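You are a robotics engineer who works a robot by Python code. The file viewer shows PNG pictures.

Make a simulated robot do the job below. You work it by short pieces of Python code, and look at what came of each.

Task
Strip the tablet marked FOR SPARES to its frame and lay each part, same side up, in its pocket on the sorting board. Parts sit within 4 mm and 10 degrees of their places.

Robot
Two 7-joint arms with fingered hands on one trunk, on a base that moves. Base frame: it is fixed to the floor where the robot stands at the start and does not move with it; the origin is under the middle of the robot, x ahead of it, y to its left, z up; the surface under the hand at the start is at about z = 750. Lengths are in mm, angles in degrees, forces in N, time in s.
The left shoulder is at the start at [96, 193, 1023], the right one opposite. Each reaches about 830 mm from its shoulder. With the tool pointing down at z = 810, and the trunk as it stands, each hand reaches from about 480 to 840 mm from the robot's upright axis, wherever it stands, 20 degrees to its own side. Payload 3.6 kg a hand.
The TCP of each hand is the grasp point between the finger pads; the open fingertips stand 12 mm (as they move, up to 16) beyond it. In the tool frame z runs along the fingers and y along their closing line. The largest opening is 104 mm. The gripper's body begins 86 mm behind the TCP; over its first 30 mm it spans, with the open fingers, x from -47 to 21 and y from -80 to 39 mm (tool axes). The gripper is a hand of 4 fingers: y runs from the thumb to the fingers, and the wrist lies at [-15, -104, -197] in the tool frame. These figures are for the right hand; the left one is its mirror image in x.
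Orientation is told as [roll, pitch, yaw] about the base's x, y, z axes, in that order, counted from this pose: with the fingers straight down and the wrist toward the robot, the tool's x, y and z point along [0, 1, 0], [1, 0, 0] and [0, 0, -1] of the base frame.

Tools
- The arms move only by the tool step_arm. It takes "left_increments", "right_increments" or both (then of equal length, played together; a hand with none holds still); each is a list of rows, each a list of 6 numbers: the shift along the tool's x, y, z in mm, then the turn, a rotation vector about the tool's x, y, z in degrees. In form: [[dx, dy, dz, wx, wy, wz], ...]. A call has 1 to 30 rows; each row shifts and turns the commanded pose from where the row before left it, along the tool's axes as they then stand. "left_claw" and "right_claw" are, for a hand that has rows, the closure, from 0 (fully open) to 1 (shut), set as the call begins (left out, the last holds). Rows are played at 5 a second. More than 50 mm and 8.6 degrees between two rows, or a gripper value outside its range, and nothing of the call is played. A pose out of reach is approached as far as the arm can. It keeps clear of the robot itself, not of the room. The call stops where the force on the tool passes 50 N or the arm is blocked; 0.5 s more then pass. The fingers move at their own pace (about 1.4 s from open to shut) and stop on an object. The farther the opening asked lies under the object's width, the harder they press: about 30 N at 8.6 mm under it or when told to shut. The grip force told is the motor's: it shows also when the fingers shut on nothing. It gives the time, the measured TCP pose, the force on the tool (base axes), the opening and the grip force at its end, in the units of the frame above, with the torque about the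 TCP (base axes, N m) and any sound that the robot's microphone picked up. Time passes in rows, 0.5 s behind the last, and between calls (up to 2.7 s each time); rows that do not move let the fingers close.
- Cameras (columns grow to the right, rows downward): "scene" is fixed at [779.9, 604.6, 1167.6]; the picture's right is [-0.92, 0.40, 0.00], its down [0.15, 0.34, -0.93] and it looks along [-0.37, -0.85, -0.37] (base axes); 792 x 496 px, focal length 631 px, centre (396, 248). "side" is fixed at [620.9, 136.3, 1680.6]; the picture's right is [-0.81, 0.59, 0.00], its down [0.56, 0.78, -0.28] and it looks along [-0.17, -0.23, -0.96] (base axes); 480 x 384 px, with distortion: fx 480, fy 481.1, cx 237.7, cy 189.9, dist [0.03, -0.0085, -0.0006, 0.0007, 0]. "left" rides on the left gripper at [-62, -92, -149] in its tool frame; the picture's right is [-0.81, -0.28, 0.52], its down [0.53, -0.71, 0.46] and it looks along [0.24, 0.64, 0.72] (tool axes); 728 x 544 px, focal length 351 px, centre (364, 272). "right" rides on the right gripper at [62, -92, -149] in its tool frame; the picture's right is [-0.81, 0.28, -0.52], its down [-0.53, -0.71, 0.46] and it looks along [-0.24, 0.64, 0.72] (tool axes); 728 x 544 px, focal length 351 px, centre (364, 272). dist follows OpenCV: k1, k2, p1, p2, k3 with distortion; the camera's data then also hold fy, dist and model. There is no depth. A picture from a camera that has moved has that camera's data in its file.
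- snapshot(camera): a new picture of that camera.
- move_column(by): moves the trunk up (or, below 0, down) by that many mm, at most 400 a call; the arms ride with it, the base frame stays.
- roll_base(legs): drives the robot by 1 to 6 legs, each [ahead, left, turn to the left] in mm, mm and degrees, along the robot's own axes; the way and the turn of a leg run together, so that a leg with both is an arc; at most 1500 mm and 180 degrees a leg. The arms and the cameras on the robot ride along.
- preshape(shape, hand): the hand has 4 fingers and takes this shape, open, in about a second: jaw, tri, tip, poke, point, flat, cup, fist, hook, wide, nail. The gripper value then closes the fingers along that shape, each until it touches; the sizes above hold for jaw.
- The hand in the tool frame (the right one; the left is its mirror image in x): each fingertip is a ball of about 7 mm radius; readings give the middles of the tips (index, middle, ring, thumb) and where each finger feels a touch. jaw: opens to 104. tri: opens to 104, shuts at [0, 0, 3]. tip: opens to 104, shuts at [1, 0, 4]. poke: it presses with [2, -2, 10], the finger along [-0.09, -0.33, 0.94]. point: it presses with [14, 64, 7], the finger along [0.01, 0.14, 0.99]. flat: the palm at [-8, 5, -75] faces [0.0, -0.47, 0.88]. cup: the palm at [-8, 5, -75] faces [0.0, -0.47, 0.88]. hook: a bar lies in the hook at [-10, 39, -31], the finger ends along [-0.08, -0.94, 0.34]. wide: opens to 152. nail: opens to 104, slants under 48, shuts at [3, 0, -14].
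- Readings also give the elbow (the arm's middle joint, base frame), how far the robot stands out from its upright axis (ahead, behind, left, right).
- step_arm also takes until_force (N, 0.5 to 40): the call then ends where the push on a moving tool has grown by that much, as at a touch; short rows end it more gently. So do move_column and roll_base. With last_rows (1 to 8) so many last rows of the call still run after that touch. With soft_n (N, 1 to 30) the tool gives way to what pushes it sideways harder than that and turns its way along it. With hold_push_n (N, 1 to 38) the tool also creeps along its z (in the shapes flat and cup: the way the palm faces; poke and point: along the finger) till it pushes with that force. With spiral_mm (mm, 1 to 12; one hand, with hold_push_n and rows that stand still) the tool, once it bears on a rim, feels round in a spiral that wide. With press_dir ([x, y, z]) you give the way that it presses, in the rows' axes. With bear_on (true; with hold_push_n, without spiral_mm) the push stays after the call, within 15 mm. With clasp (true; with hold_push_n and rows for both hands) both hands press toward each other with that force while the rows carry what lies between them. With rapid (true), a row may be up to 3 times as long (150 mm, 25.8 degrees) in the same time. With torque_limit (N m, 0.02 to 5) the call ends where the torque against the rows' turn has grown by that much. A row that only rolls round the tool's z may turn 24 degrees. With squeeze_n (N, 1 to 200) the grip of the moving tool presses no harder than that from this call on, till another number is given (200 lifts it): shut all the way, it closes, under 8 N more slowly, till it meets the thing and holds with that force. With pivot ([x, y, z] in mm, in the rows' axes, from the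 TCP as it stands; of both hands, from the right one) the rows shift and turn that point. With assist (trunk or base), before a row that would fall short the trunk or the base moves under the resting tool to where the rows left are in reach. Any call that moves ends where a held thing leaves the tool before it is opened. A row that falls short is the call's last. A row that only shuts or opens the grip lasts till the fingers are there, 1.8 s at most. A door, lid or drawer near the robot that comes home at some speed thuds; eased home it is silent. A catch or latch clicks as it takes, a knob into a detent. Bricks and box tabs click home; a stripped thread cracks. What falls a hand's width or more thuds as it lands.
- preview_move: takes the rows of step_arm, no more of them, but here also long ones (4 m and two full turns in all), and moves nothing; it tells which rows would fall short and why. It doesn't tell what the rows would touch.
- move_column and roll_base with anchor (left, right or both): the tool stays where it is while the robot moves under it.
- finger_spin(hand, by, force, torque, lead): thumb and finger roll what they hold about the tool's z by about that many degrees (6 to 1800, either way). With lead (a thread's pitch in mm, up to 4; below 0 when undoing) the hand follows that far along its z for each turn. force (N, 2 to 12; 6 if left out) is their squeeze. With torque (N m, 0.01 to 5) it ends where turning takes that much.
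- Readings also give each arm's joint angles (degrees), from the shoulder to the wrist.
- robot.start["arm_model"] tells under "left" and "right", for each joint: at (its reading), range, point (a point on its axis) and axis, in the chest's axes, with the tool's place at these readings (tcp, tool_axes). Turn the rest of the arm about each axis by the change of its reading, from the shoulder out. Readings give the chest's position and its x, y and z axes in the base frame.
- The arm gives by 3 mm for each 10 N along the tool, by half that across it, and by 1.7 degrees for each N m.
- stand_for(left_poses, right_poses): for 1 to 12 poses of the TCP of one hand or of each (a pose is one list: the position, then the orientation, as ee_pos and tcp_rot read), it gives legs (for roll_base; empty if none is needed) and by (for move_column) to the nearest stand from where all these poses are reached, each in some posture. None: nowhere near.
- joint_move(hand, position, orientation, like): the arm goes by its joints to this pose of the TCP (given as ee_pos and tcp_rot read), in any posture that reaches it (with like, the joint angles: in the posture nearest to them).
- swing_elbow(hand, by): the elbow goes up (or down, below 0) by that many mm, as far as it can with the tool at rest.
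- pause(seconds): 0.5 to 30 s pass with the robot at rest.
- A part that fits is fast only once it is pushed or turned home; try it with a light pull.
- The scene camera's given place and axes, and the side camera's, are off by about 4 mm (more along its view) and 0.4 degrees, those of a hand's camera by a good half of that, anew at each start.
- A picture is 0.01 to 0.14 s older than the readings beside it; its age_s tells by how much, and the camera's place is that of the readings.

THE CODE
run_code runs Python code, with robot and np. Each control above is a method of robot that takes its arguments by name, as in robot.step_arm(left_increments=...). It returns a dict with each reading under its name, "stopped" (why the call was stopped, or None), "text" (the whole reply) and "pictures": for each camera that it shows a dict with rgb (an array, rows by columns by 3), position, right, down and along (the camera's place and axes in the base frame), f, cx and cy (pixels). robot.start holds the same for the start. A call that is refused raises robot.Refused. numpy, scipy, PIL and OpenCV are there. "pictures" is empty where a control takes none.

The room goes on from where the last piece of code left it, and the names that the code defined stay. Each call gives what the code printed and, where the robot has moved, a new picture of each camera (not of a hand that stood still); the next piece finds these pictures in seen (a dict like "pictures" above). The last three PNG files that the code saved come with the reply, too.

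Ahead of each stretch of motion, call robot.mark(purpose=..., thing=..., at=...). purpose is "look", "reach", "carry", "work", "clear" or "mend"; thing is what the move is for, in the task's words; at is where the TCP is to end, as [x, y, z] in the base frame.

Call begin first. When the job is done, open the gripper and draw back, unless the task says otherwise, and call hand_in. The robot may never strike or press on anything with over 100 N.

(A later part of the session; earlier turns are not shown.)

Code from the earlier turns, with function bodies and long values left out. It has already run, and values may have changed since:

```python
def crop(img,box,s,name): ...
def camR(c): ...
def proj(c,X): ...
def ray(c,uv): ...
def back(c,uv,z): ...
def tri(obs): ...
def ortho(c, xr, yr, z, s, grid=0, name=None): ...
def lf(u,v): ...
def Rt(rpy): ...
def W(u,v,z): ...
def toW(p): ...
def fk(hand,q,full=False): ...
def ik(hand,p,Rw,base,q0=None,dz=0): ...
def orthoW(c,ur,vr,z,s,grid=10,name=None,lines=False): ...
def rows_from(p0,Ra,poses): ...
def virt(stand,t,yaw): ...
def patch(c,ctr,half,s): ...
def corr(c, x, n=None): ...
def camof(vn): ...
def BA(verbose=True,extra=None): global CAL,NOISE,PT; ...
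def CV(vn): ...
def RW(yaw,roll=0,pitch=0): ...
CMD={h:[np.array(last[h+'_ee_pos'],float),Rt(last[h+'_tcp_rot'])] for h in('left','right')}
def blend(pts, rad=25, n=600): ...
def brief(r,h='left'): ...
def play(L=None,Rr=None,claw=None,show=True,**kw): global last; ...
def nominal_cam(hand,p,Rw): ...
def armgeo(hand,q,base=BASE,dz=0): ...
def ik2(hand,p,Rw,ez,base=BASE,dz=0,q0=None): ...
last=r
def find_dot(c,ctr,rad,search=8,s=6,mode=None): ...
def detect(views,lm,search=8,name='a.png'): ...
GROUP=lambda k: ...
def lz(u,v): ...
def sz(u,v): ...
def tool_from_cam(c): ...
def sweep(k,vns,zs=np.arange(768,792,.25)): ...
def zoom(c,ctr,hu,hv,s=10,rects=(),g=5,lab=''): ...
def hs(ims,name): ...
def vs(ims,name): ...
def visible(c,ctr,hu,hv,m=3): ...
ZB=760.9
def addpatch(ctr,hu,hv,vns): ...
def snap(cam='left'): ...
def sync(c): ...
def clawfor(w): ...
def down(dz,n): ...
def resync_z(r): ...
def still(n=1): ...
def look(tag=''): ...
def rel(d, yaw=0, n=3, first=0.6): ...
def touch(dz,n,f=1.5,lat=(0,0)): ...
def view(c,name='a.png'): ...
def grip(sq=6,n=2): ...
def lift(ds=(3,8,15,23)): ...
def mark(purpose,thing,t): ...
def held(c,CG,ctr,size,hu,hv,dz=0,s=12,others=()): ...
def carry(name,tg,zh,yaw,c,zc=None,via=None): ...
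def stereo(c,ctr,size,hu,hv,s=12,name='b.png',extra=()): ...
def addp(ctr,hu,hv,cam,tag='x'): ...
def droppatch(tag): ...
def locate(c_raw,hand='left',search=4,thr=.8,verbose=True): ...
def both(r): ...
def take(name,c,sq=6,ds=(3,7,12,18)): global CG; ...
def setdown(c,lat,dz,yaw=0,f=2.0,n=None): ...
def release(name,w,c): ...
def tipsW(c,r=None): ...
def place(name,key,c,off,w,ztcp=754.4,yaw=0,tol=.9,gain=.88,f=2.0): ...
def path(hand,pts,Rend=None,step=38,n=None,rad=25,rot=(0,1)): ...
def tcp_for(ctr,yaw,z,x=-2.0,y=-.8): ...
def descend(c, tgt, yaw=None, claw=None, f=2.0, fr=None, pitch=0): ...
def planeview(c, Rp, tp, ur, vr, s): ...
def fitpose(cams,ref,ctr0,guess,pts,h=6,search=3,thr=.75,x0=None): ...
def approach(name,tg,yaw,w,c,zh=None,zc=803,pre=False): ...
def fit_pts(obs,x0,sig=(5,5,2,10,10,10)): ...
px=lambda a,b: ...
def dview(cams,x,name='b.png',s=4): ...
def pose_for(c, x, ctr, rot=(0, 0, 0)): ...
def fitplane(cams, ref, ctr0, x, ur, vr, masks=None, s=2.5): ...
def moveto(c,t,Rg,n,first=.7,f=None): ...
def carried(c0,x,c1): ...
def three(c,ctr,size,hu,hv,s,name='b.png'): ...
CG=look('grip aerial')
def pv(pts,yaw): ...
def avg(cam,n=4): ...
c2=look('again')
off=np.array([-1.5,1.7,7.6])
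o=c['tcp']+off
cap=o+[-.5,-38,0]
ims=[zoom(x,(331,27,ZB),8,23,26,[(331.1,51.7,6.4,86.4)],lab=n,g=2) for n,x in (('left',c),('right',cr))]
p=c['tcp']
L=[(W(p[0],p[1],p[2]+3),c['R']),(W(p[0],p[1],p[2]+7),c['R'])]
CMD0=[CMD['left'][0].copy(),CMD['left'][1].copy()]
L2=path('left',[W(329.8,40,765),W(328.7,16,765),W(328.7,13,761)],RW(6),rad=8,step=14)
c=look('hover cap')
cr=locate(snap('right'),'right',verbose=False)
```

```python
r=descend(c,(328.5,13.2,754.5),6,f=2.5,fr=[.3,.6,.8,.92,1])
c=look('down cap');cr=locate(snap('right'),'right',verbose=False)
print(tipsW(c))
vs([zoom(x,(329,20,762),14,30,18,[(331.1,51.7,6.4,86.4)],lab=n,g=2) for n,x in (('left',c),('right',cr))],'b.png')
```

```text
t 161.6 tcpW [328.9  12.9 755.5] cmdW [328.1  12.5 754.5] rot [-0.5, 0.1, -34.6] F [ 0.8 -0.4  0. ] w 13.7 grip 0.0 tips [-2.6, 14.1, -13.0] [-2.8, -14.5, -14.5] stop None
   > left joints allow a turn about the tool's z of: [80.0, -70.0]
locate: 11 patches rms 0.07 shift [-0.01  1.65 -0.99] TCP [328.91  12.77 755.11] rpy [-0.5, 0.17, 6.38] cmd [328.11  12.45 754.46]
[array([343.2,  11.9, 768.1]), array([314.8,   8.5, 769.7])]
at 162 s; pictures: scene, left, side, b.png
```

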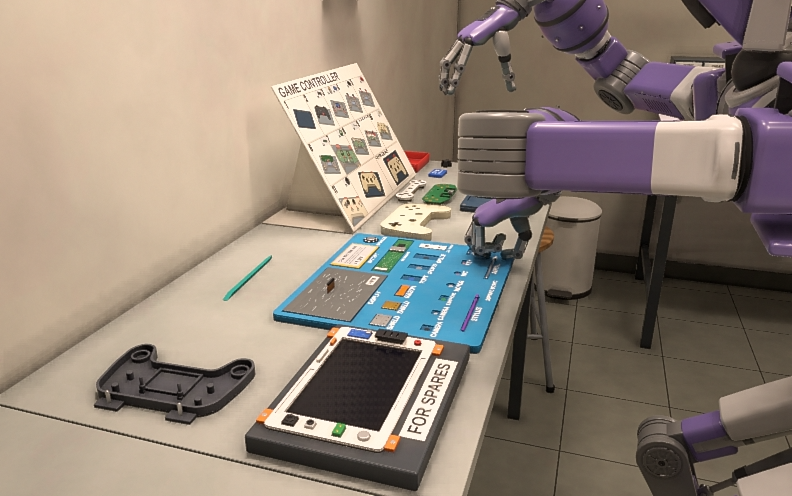

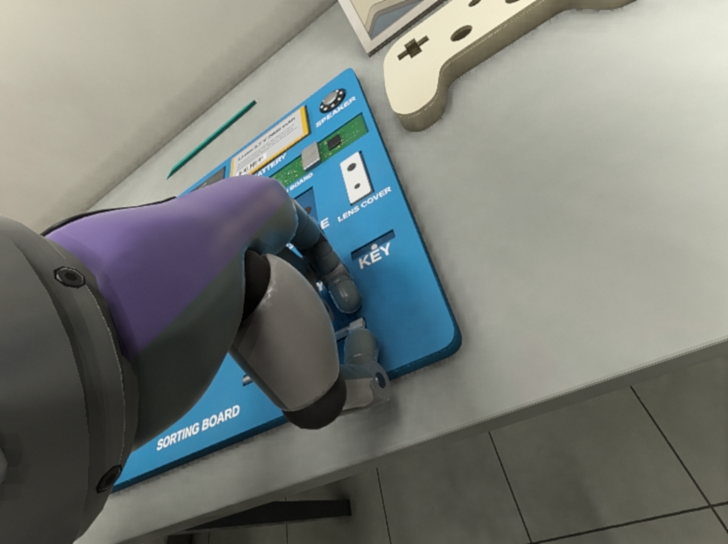

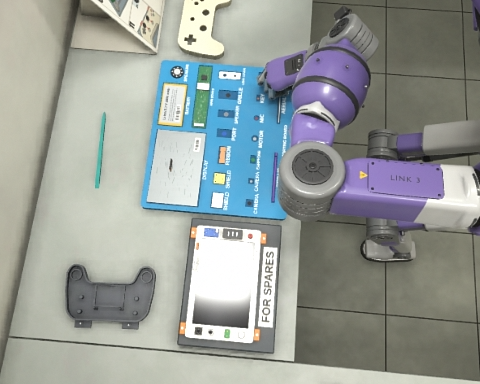

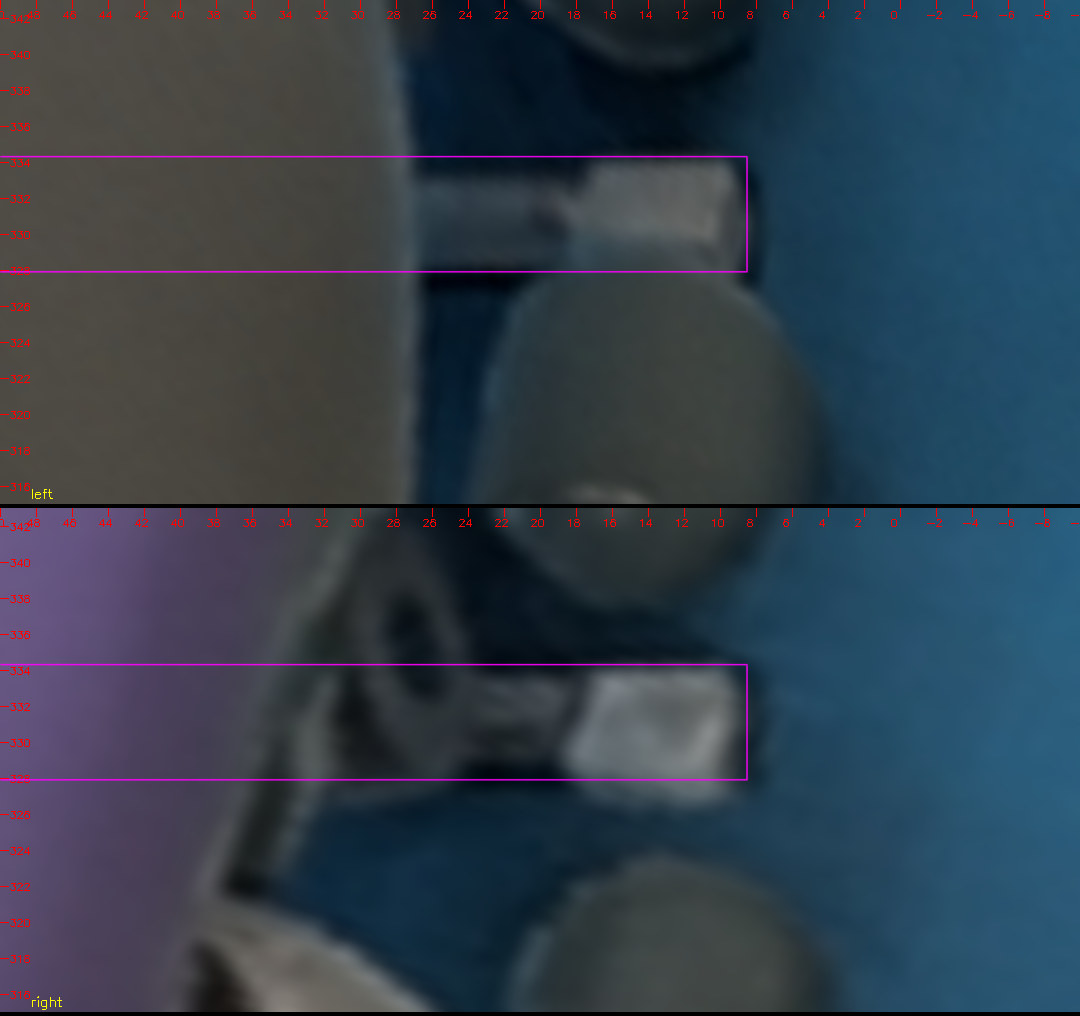

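```python
p,Rw=CMD['left']
mark('mend','aerial',(324.4,13,754.3))
L=[(p+W(du,0,dz),Rw) for du,dz in ((-.4,-.7),(-1.3,-1.0),(-2.3,-1.0),(-3.2,-1.0),(-4.0,-1.0),(-4.5,-1.0))]
r=play(L,until_force=5)
c=look('push cap');cr=locate(snap('right'),'right',verbose=False)
print(tipsW(c))
vs([zoom(x,(329,20,762),14,30,18,[(331.1,51.7,6.4,86.4)],lab=n,g=2) for n,x in (('left',c),('right',cr))],'b.png')
```

```text
t 163.0 tcpW [324.3  12.8 754.6] cmdW [323.6  12.5 753.5] rot [-0.4, 0.1, -34.7] F [-0.4 -0.3  1.4] w 14.2 grip 0.0 tips [-2.6, 13.9, -14.0] [-2.8, -14.5, -14.5] stop None
   > left_touch: [[-5.6, 13.2, -7.7], -, -, -]
   > left joints allow a turn about the tool's z of: [80.0, -70.0]
locate: 12 patches rms 0.07 shift [-0.28  1.43 -0.3 ] TCP [324.45  12.13 754.32] rpy [-0.45, 0.13, 6.33] cmd [323.61  12.45 753.46]
[array([338.6,  11.2, 768.3]), array([310.4,   7.9, 768.9])]
at 163 s; pictures: scene, left, side, b.png
```

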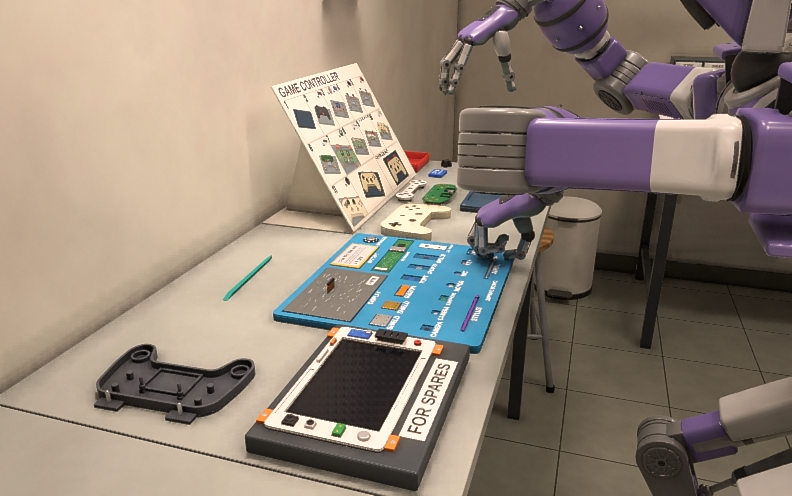

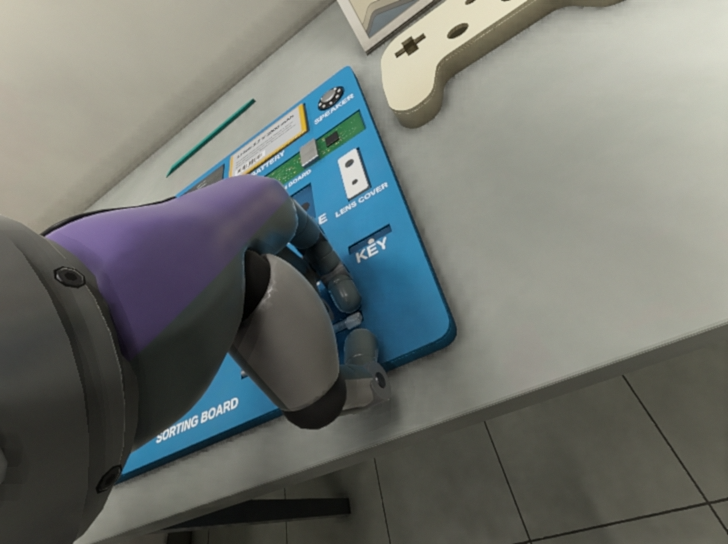

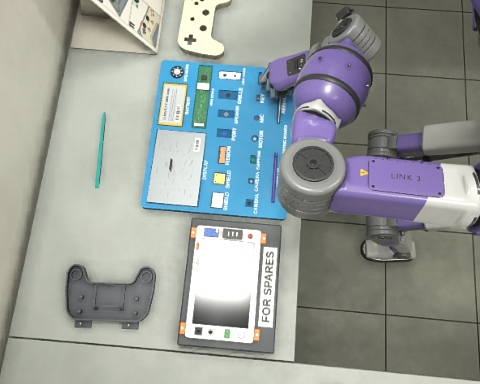

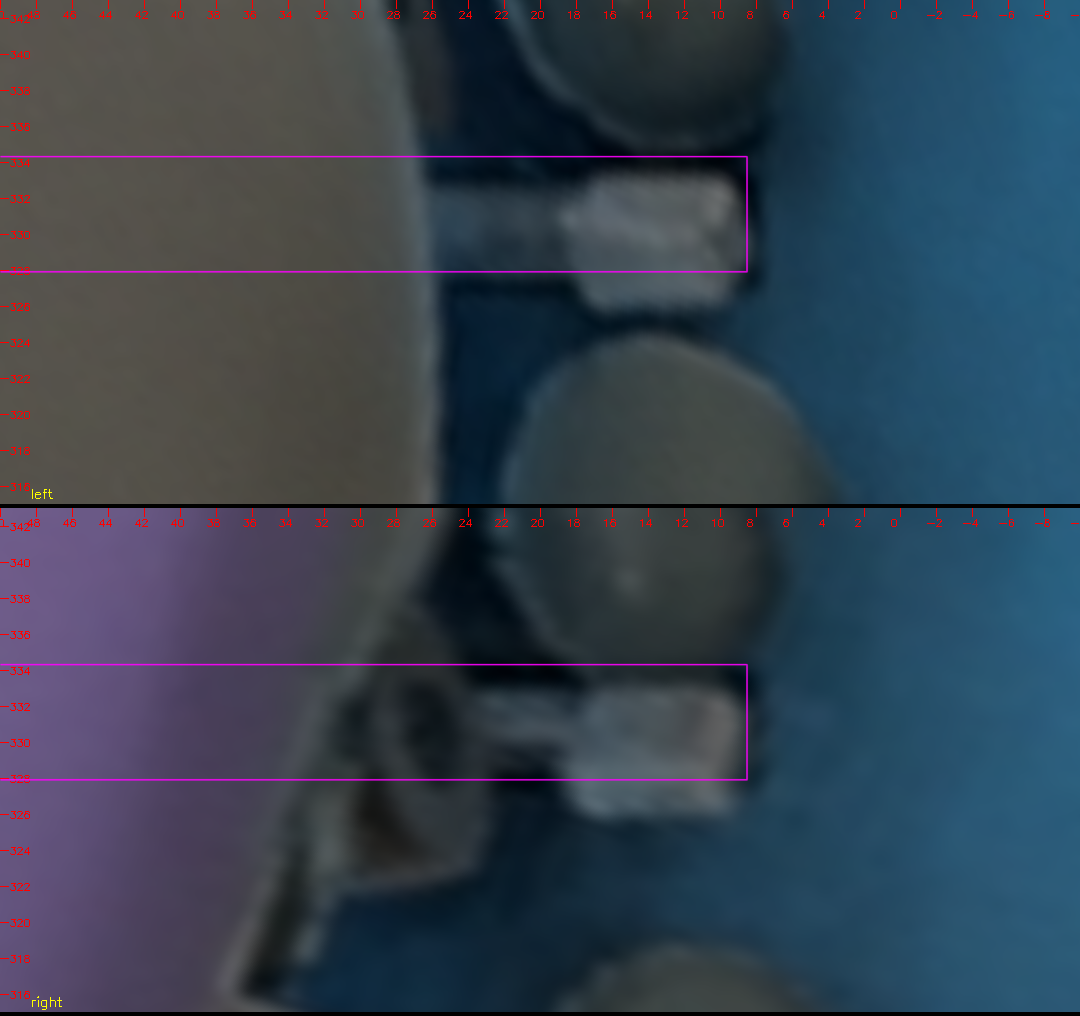

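```python
def enh(im,lo=2,hi=99.5):
    a,b=np.percentile(im,lo),np.percentile(im,hi);return np.clip((im.astype(float)-a)/(b-a)*255,0,255).astype(np.uint8)
def capview(cams,ctr=(330,15,762)):
    ims=[]
    for n,x in cams:
        y=dict(x);px=proj(x,W(*ctr)).round().astype(int);sub=x['rgb'][px[1]-12:px[1]+12,px[0]-12:px[0]+12]
        a,b=np.percentile(sub,2),np.percentile(sub,99.5);y['rgb']=np.clip((x['rgb'].astype(float)-a)/(b-a)*255,0,255).astype(np.uint8)
        ims.append(zoom(y,ctr,8,10,30,[(331.1,51.7,6.4,86.4)],lab=n,g=1))
    return ims
def avgc(cam,hand,n=6):
    xs=[snap(cam) for _ in range(n)];x=dict(xs[-1]);x['rgb']=np.mean([y['rgb'].astype(float) for y in xs],0).round().astype(np.uint8);return locate(x,hand,verbose=False)
hs(capview([('left',avgc('left','left')),('right',avgc('right','right'))]),'b.png')
```

```text
at 163 s; pictures: b.png
```

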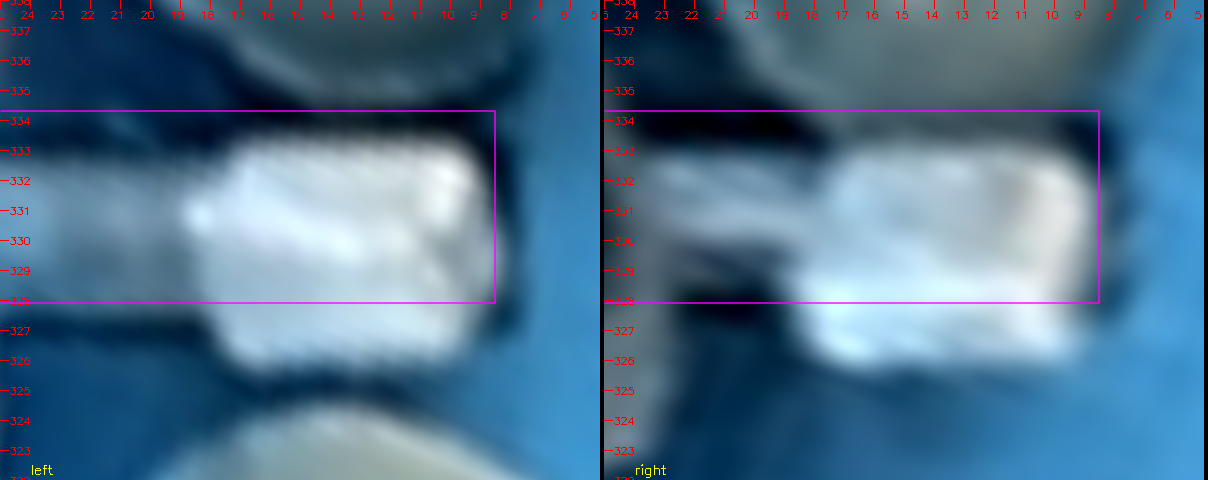

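```python
p,Rw=CMD['left']
mark('mend','aerial',(322.8,12.5,754.3))
r=play([(p+W(du,0,0),Rw) for du in (-.6,-1.2,-1.7)],until_force=5)
c=look('push cap')
hs(capview([('left',avgc('left','left')),('right',avgc('right','right'))]),'b.png')
```

```text
t 164.0 tcpW [322.3  14.9 754.4] cmdW [321.9  12.5 753.5] rot [-0.3, 0.1, -34.6] F [ 0.8 -0.3  1.2] w 14.5 grip 0.1 tips [-3.6, 14.5, -13.8] [-2.8, -14.5, -14.5] stop None
   > left_touch: [[-2.0, 9.8, -6.8], -, -, -]
   > left joints allow a turn about the tool's z of: [80.0, -70.0]
locate: 10 patches rms 0.1 shift [-1.4   1.11 -1.39] TCP [322.54  13.42 754.31] rpy [-0.35, 0.08, 6.38] cmd [321.91  12.45 753.46]
at 166 s; pictures: scene, side, b.png
```

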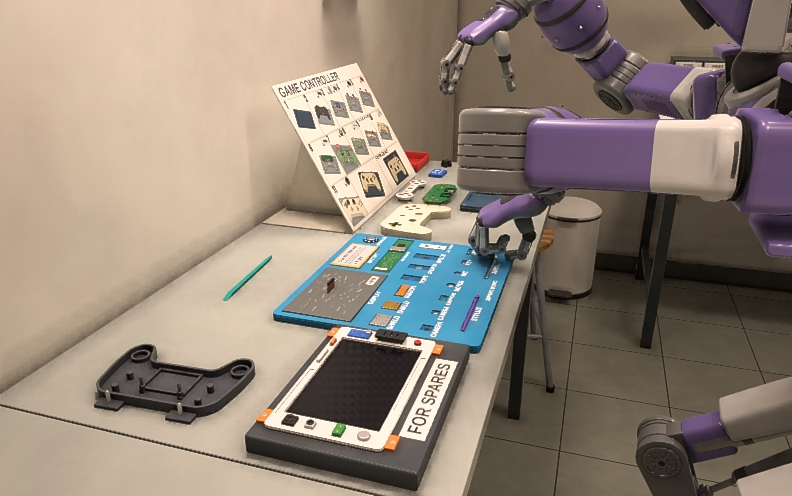

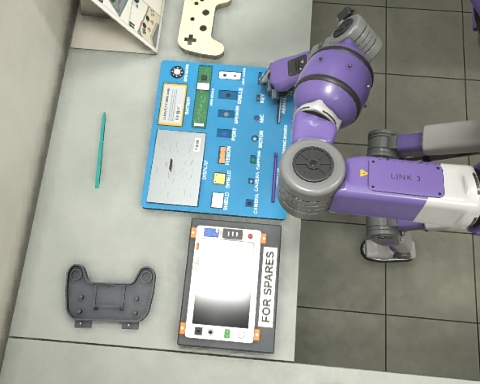

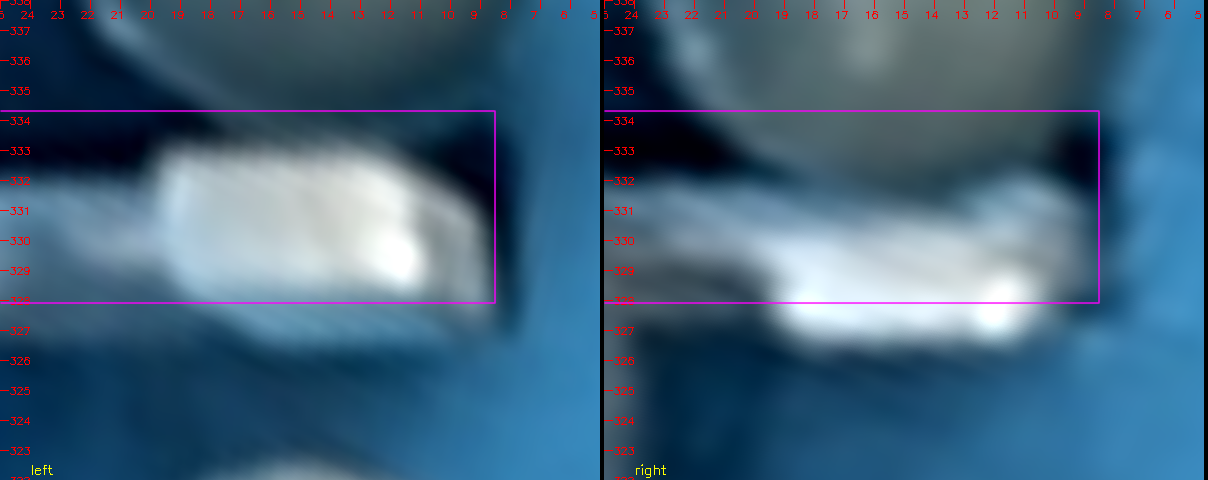

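```python
p,Rw=CMD['left']
mark('clear','aerial',(329,22,770))
r=play([(p+W(*d),Rw) for d in ((1.2,0,.3),(3.2,0,1),(5.5,0,4),(6.5,1,10),(7,6,16))])
c=look('clear cap');cr=locate(snap('right'),'right',verbose=False)
hs(capview([('left',c),('right',cr)]),'a.png')
cr=three(c,(331.1,51.7,ZB),(6.4,86.4),10,52,11)
```

```text
t 166.9 tcpW [330.3  19.4 771.3] cmdW [328.9  18.5 769.5] rot [-0.4, 0.2, -34.7] F [ 0.4 -0.7  0. ] w 14.0 grip 0.1 tips [-3.0, 14.8, -12.9] [-2.8, -14.5, -14.5] stop None
   > left joints allow a turn about the tool's z of: [80.0, -70.0]
locate: 7 patches rms 0.1 shift [-1.52  1.13 -1.4 ] TCP [329.87  19.15 769.54] rpy [-0.48, 0.1, 6.36] cmd [328.91  18.45 769.46]
slopes [[0.56, 0.65], [0.1, 0.52], [0.34, -2.26], [-0.05, -0.5]] [331.1  51.7 760.9]
at 167 s; pictures: scene, left, side, a.png, b.png
```

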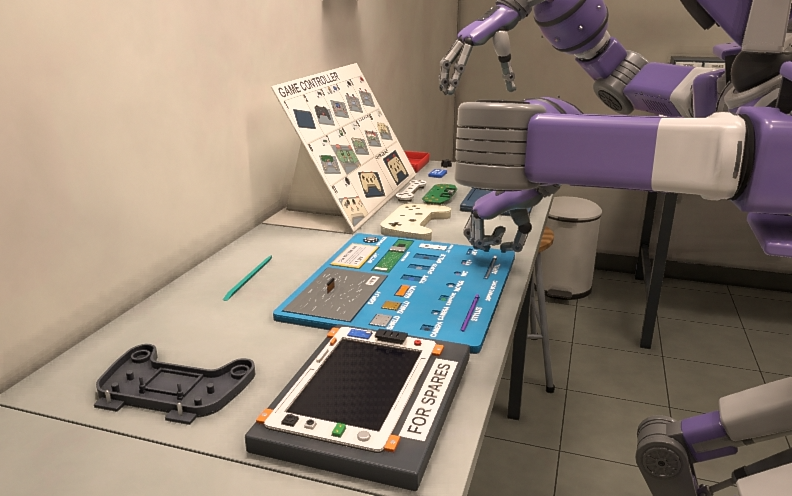

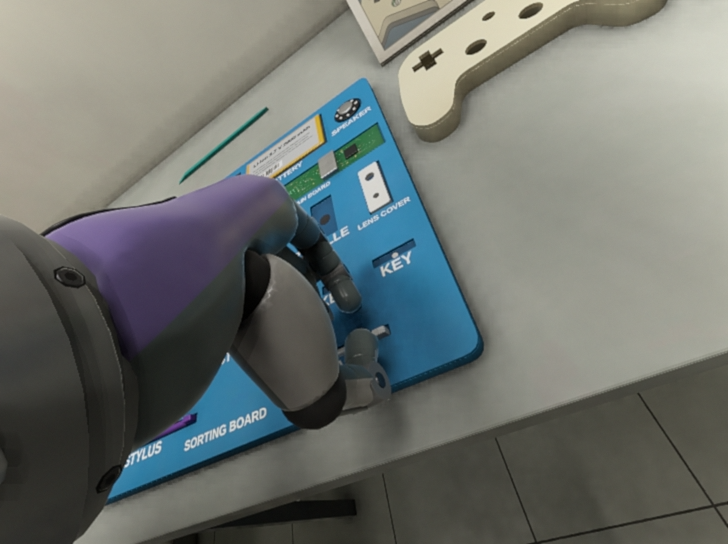

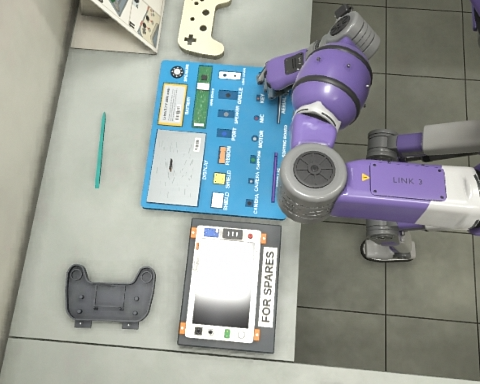

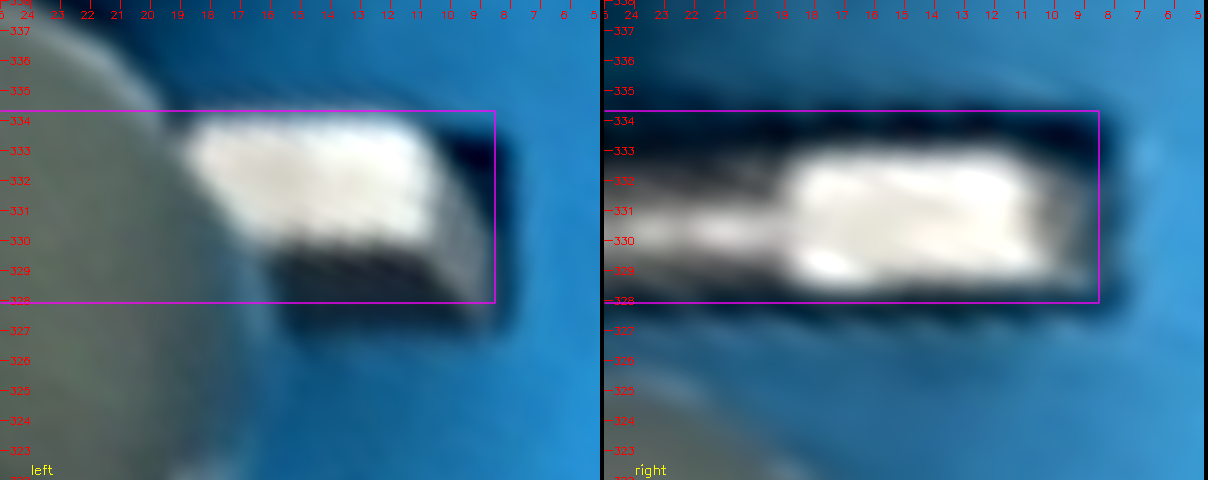

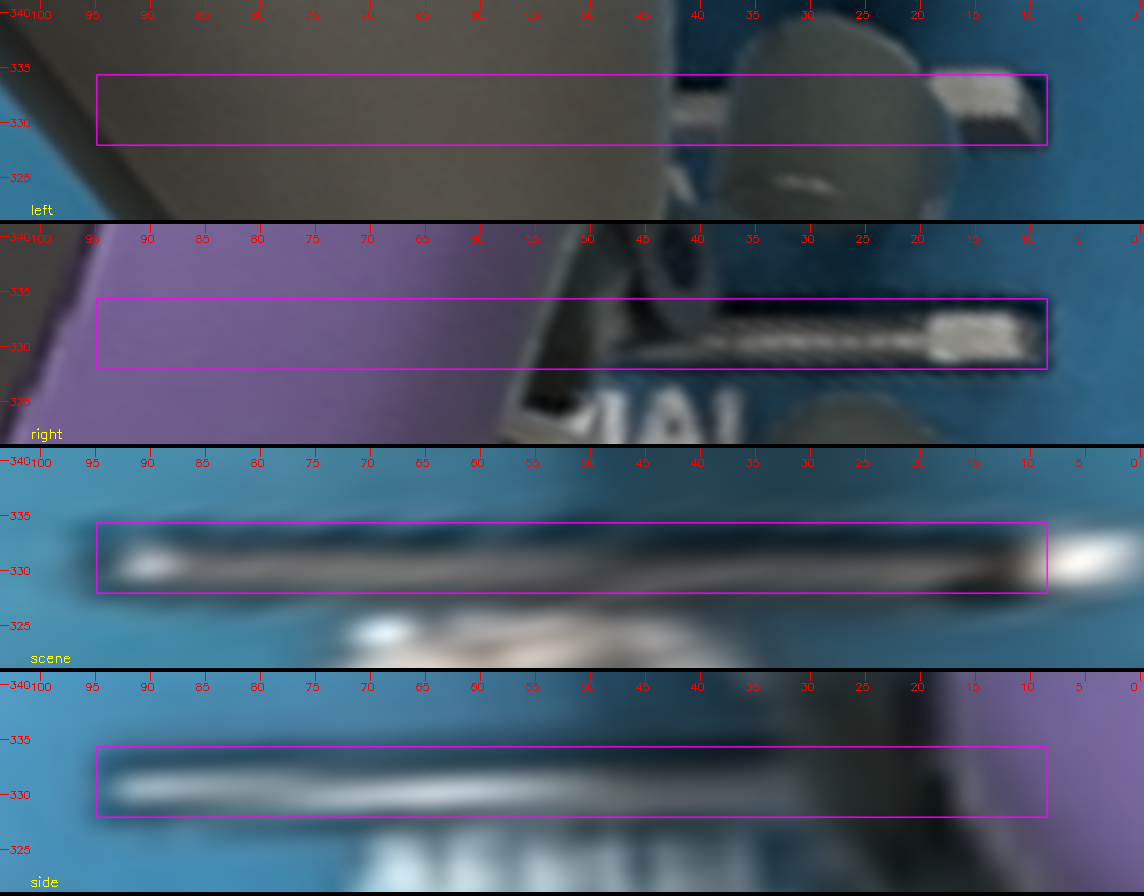

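```python
def approach(name,tg,yaw,w,c,zh=None,zc=803,pre=False,up=None):
    sync(c);zh=zh or tg[2]+12;mark('reach',name,tg)
    if pre: lift((3,8,13))
    p=toW(CMD['left'][0])
    d=np.array(tg[:2])-p[:2];dist=np.linalg.norm(d);d/=dist
    up=[W(p[0],p[1],p[2]+(up or (8 if pre else 22)))]
    Lp=path('left',up+[W(*(p[:2]+d*min(70,dist*.4)),zc),W(tg[0]-8*d[0],tg[1]-8*d[1],zc+2),W(*tg[:2],zh+6),W(*tg[:2],zh)],RW(yaw),rad=25,rot=(.08,.92))
    t=robot.preview_move(left_increments=rows_from(*CMD['left'],Lp))['text'].split('\n')[0]
    if 'every row' not in t: print(t);raise RuntimeError('reach')
    r=play(Lp,claw=clawfor(w));print(r['left_joint angles'],toW(r['left_elbow']).round())
    return look('hover '+name)
tg=(468.8,398,769.7)
c=approach('key',tg,6,7.5,c,zh=780,up=6,zc=800)
print(tipsW(c))
cr=three(c,(468,398.5,779.8),(4,26),12,25,12);view(c)
```

```text
t 170.6 tcpW [469.6 397.  783. ] cmdW [468.8 398.  780. ] rot [0.0, -0.1, -35.2] F [-0.1 -0.2 -0.2] w 8.3 grip 0.0 tips [-3.9, 11.4, -13.9] [-3.1, -12.3, -14.7] stop None
   > left joints allow a turn about the tool's z of: [140.0, -160.0]
[130.9, 66.3, -103.2, 107.5, 57.0, -57.8, 59.1] [ 130.  567. 1030.]
locate: 3 patches rms 0.18 shift [-1.    1.64 -0.69] TCP [470.31 396.37 782.16] rpy [0.12, -0.14, 5.58] cmd [468.8 398.  780. ]
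[array([482. , 393.6, 796.1]), array([458.3, 392.1, 796.8])]
slopes [[0.58, 0.49], [0.46, 1.45], [0.71, -1.48], [0.1, -0.13]] [468.  398.5 779.8]
at 171 s; pictures: scene, left, side, b.png, a.png
```

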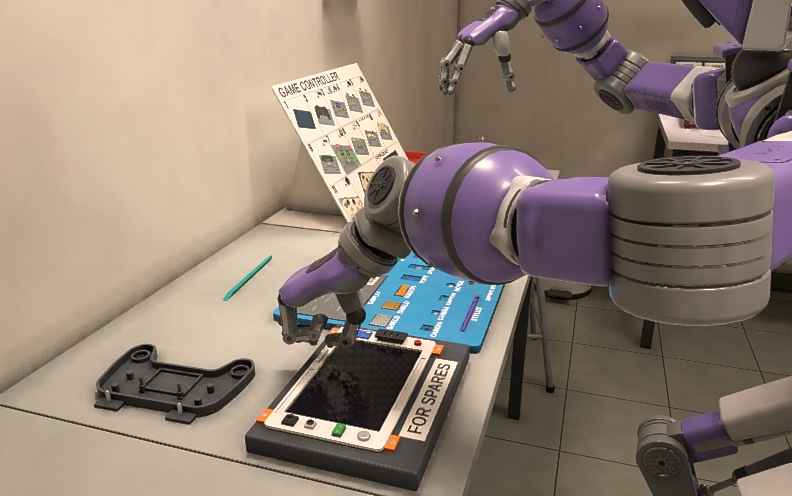

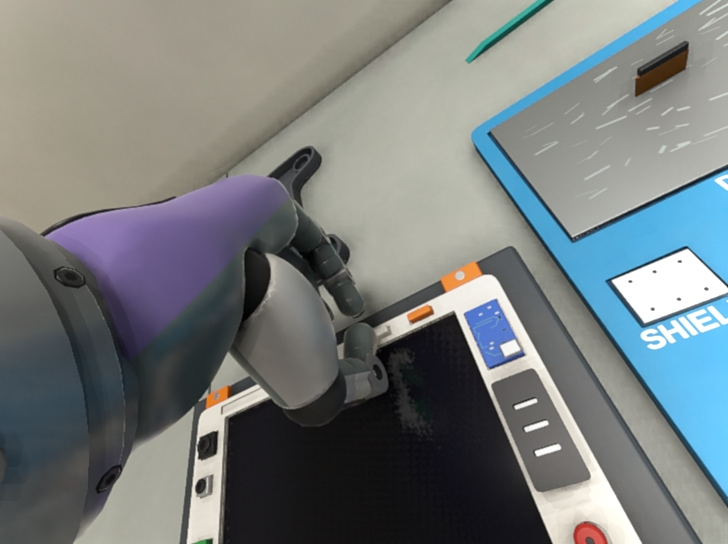

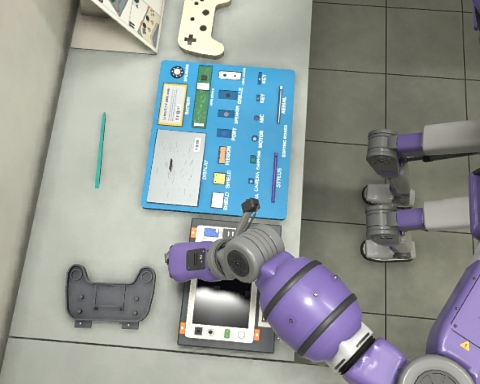

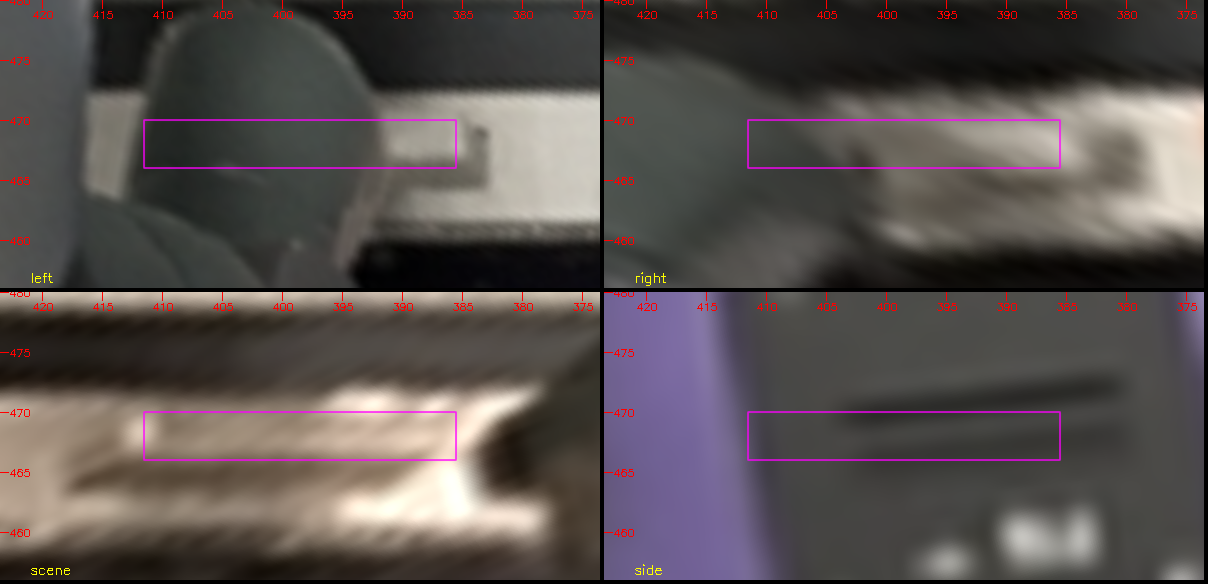

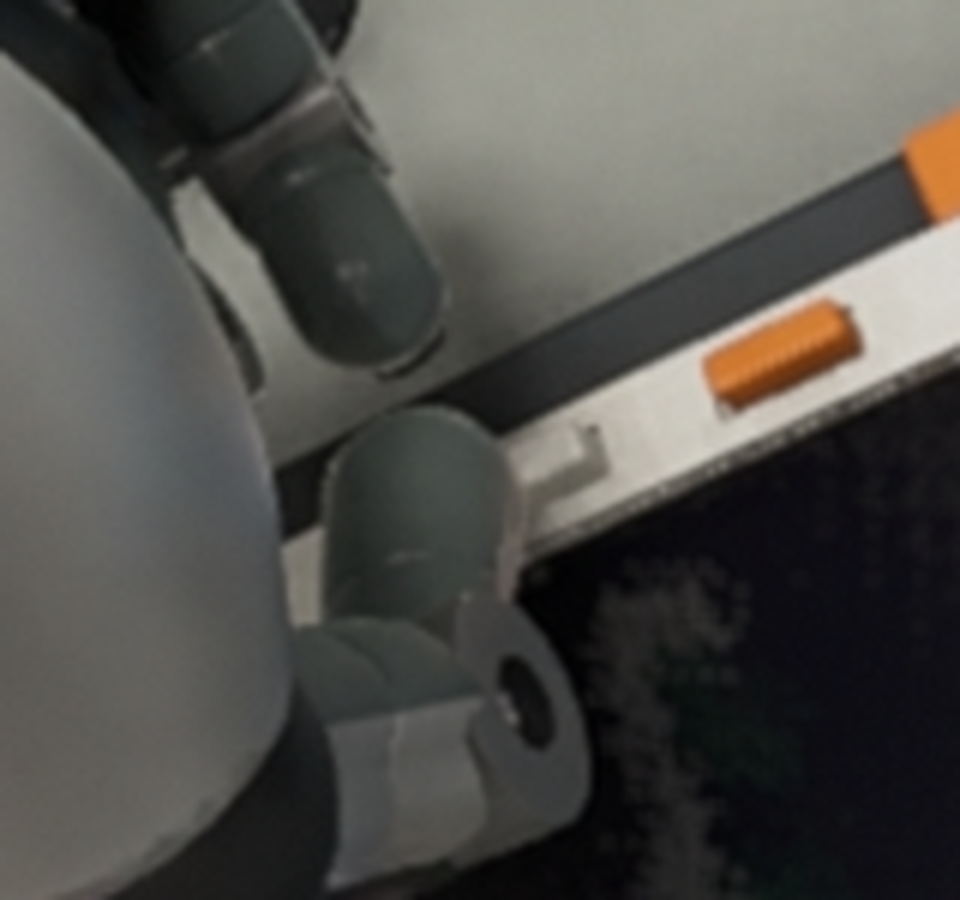

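```python
L12=c
r=descend(c,(468.9,398.9,769.4),6)
c=look('down');print(tipsW(c))
hs([zoom(c,(468,398.5,779.8),12,40,14,[(468.2,398.4,4,26),(468.2,366.5,4,13)])],'b.png');view(c)
```

```text
t 172.1 tcpW [467.3 400.5 772.4] cmdW [467.8 400.  768.5] rot [0.1, -0.3, -34.7] F [0.2 0.2 0.4] w 8.3 grip 0.0 tips [-3.9, 11.4, -13.9] [-3.1, -12.3, -14.7] stop None
   > left joints allow a turn about the tool's z of: [140.0, -160.0]
locate: 2 patches rms 0.21 shift [ 0.33  1.24 -0.14] TCP [468.4  398.43 771.36] rpy [-0.0, -0.19, 6.15] cmd [467.85 400.04 768.54]
[array([480.1, 395.8, 785.3]), array([456.5, 394. , 786. ])]
at 172 s; pictures: scene, left, side, b.png, a.png
```

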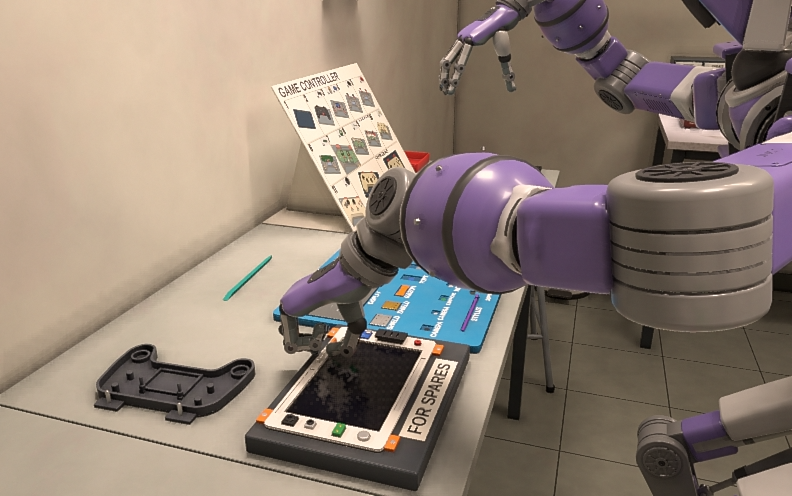

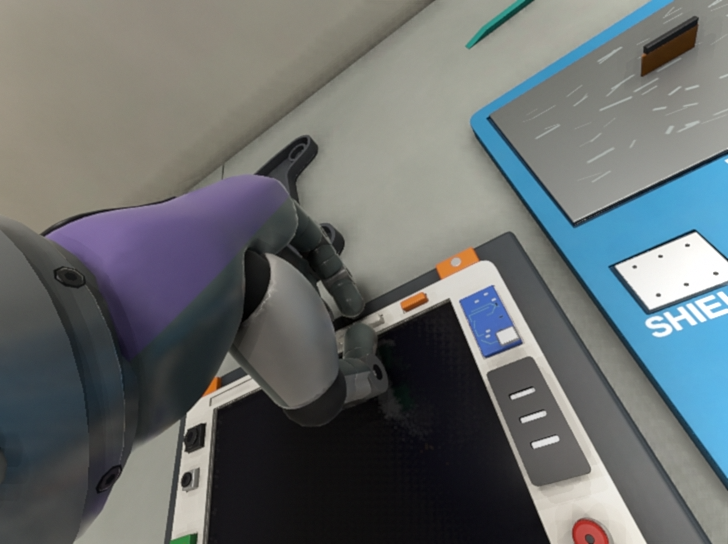

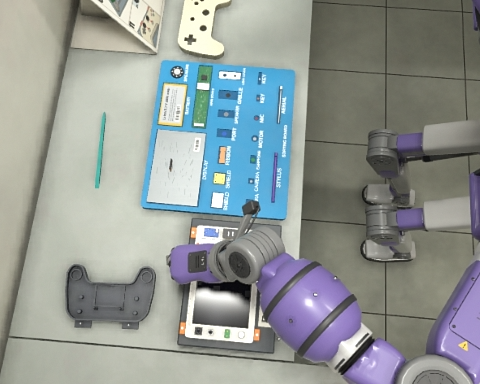

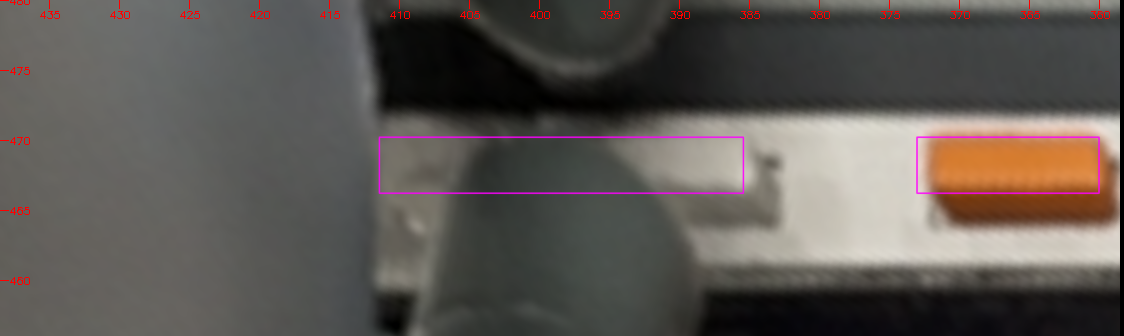

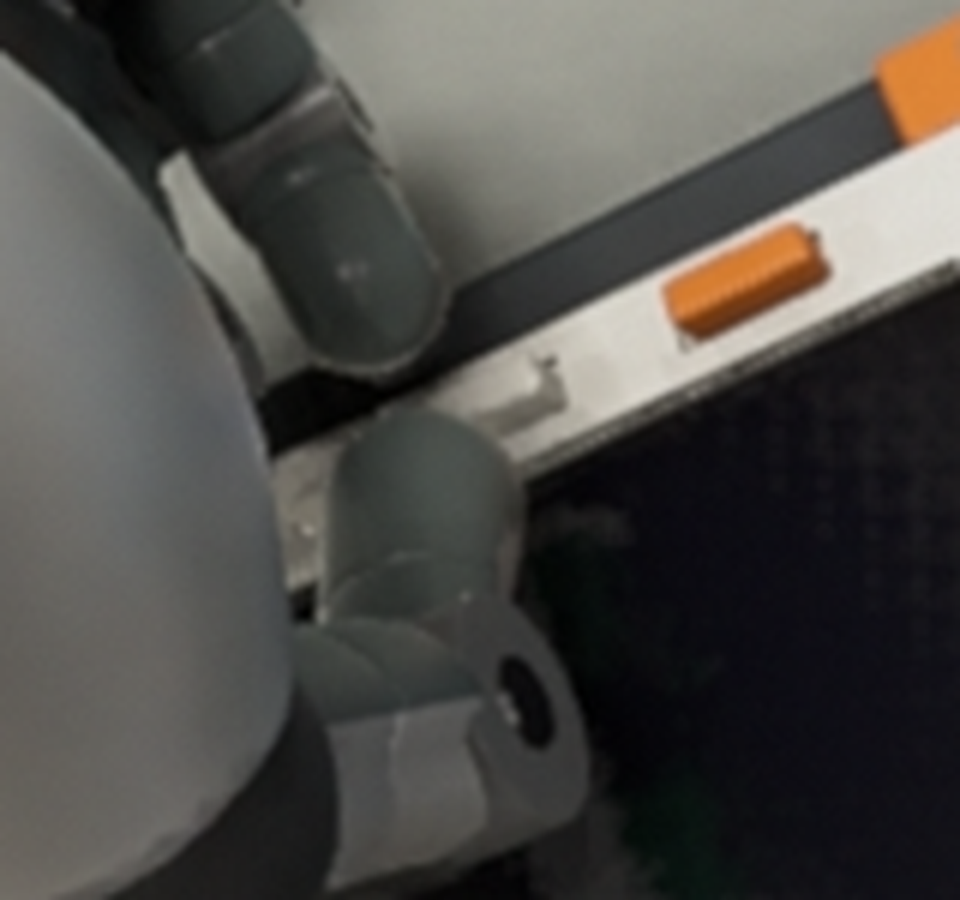

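```python
r=touch(2.0,3,f=2.0,lat=(.5,.3))
c=look('touch');print(tipsW(c))
hs([zoom(c,(468,398.5,779.8),12,40,14,[(468.2,398.4,4,26),(468.2,366.5,4,13)])],'b.png')
```

```text
t 173.2 tcpW [467.8 401.2 770. ] cmdW [468.3 400.3 766.5] rot [0.1, -0.3, -34.7] F [-0.9 -0.3  1.4] w 8.4 grip 0.1 tips [-3.9, 11.4, -13.9] [-3.4, -11.8, -14.9] stop None
   > left_touch: [-, -, -, [1.3, -5.2, -6.7]]
   > left joints allow a turn about the tool's z of: [140.0, -160.0]
locate: 2 patches rms 0.52 shift [ 0.18  0.53 -2.01] TCP [470.18 399.11 768.22] rpy [0.01, -0.26, 6.08] cmd [468.35 400.34 766.54]
[array([481.9, 396.4, 782.2]), array([458.7, 394.5, 783.1])]
at 173 s; pictures: scene, side, b.png
```

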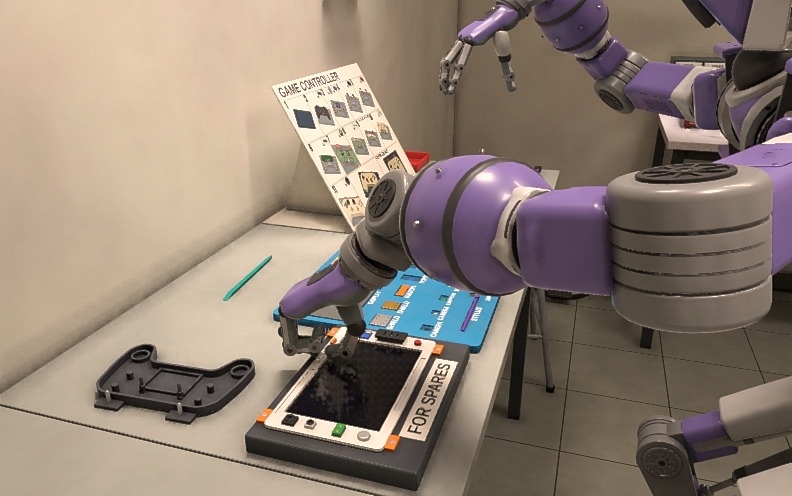

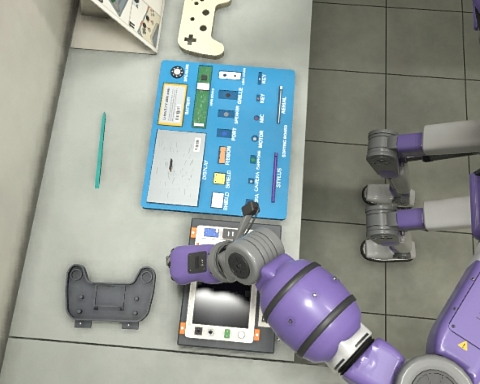

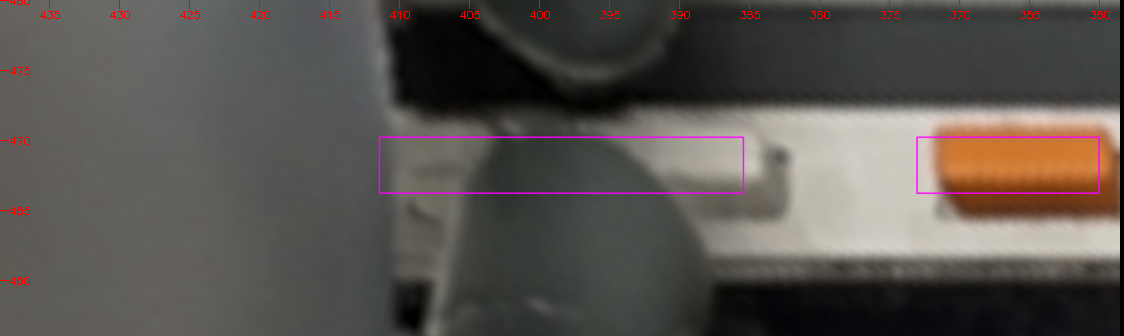

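```python
c=take('key',c,sq=5.5,ds=(3,8,14,20))
view(c);view(CG,'b.png')
```

```text
t 174.5 tcpW [468.5 399.6 768.7] cmdW [468.3 400.3 766.5] rot [0.1, -0.3, -34.7] F [-2.   0.1  0.2] w 4.1 grip 5.5 tips [-4.1, 7.4, -14.7] [-2.0, -10.7, -14.0] stop None
   > left_mean force: [-0.34, 0.66, 1.09]
   > left_touch: [[-0.3, 0.7, -8.6], -, -, [-0.6, -4.5, -8.1]]
   > left joints allow a turn about the tool's z of: [140.0, -160.0]
locate: 2 patches rms 0.36 shift [ 0.5   1.44 -1.22] TCP [469.6  399.67 767.35] rpy [0.02, -0.15, 6.2] cmd [468.35 400.34 766.54]
t 175.9 tcpW [469.1 400.1 788.4] cmdW [468.3 400.3 786.5] rot [0.2, -0.3, -34.7] F [ 1.1 -0.2 -0.2] w 1.5 grip 5.7 tips [-3.7, 6.4, -15.7] [-3.0, -8.0, -15.5] stop None
   > left_touch: [[-0.3, 0.6, -9.2], -, -, [-0.1, -2.8, -7.9]]
   > left joints allow a turn about the tool's z of: [140.0, -160.0]
locate: 3 patches rms 0.15 shift [-0.51  1.63 -1.19] TCP [469.43 399.36 788.71] rpy [0.14, -0.22, 6.06] cmd [468.35 400.34 786.54]
at 176 s; pictures: scene, left, side, a.png, b.png
```

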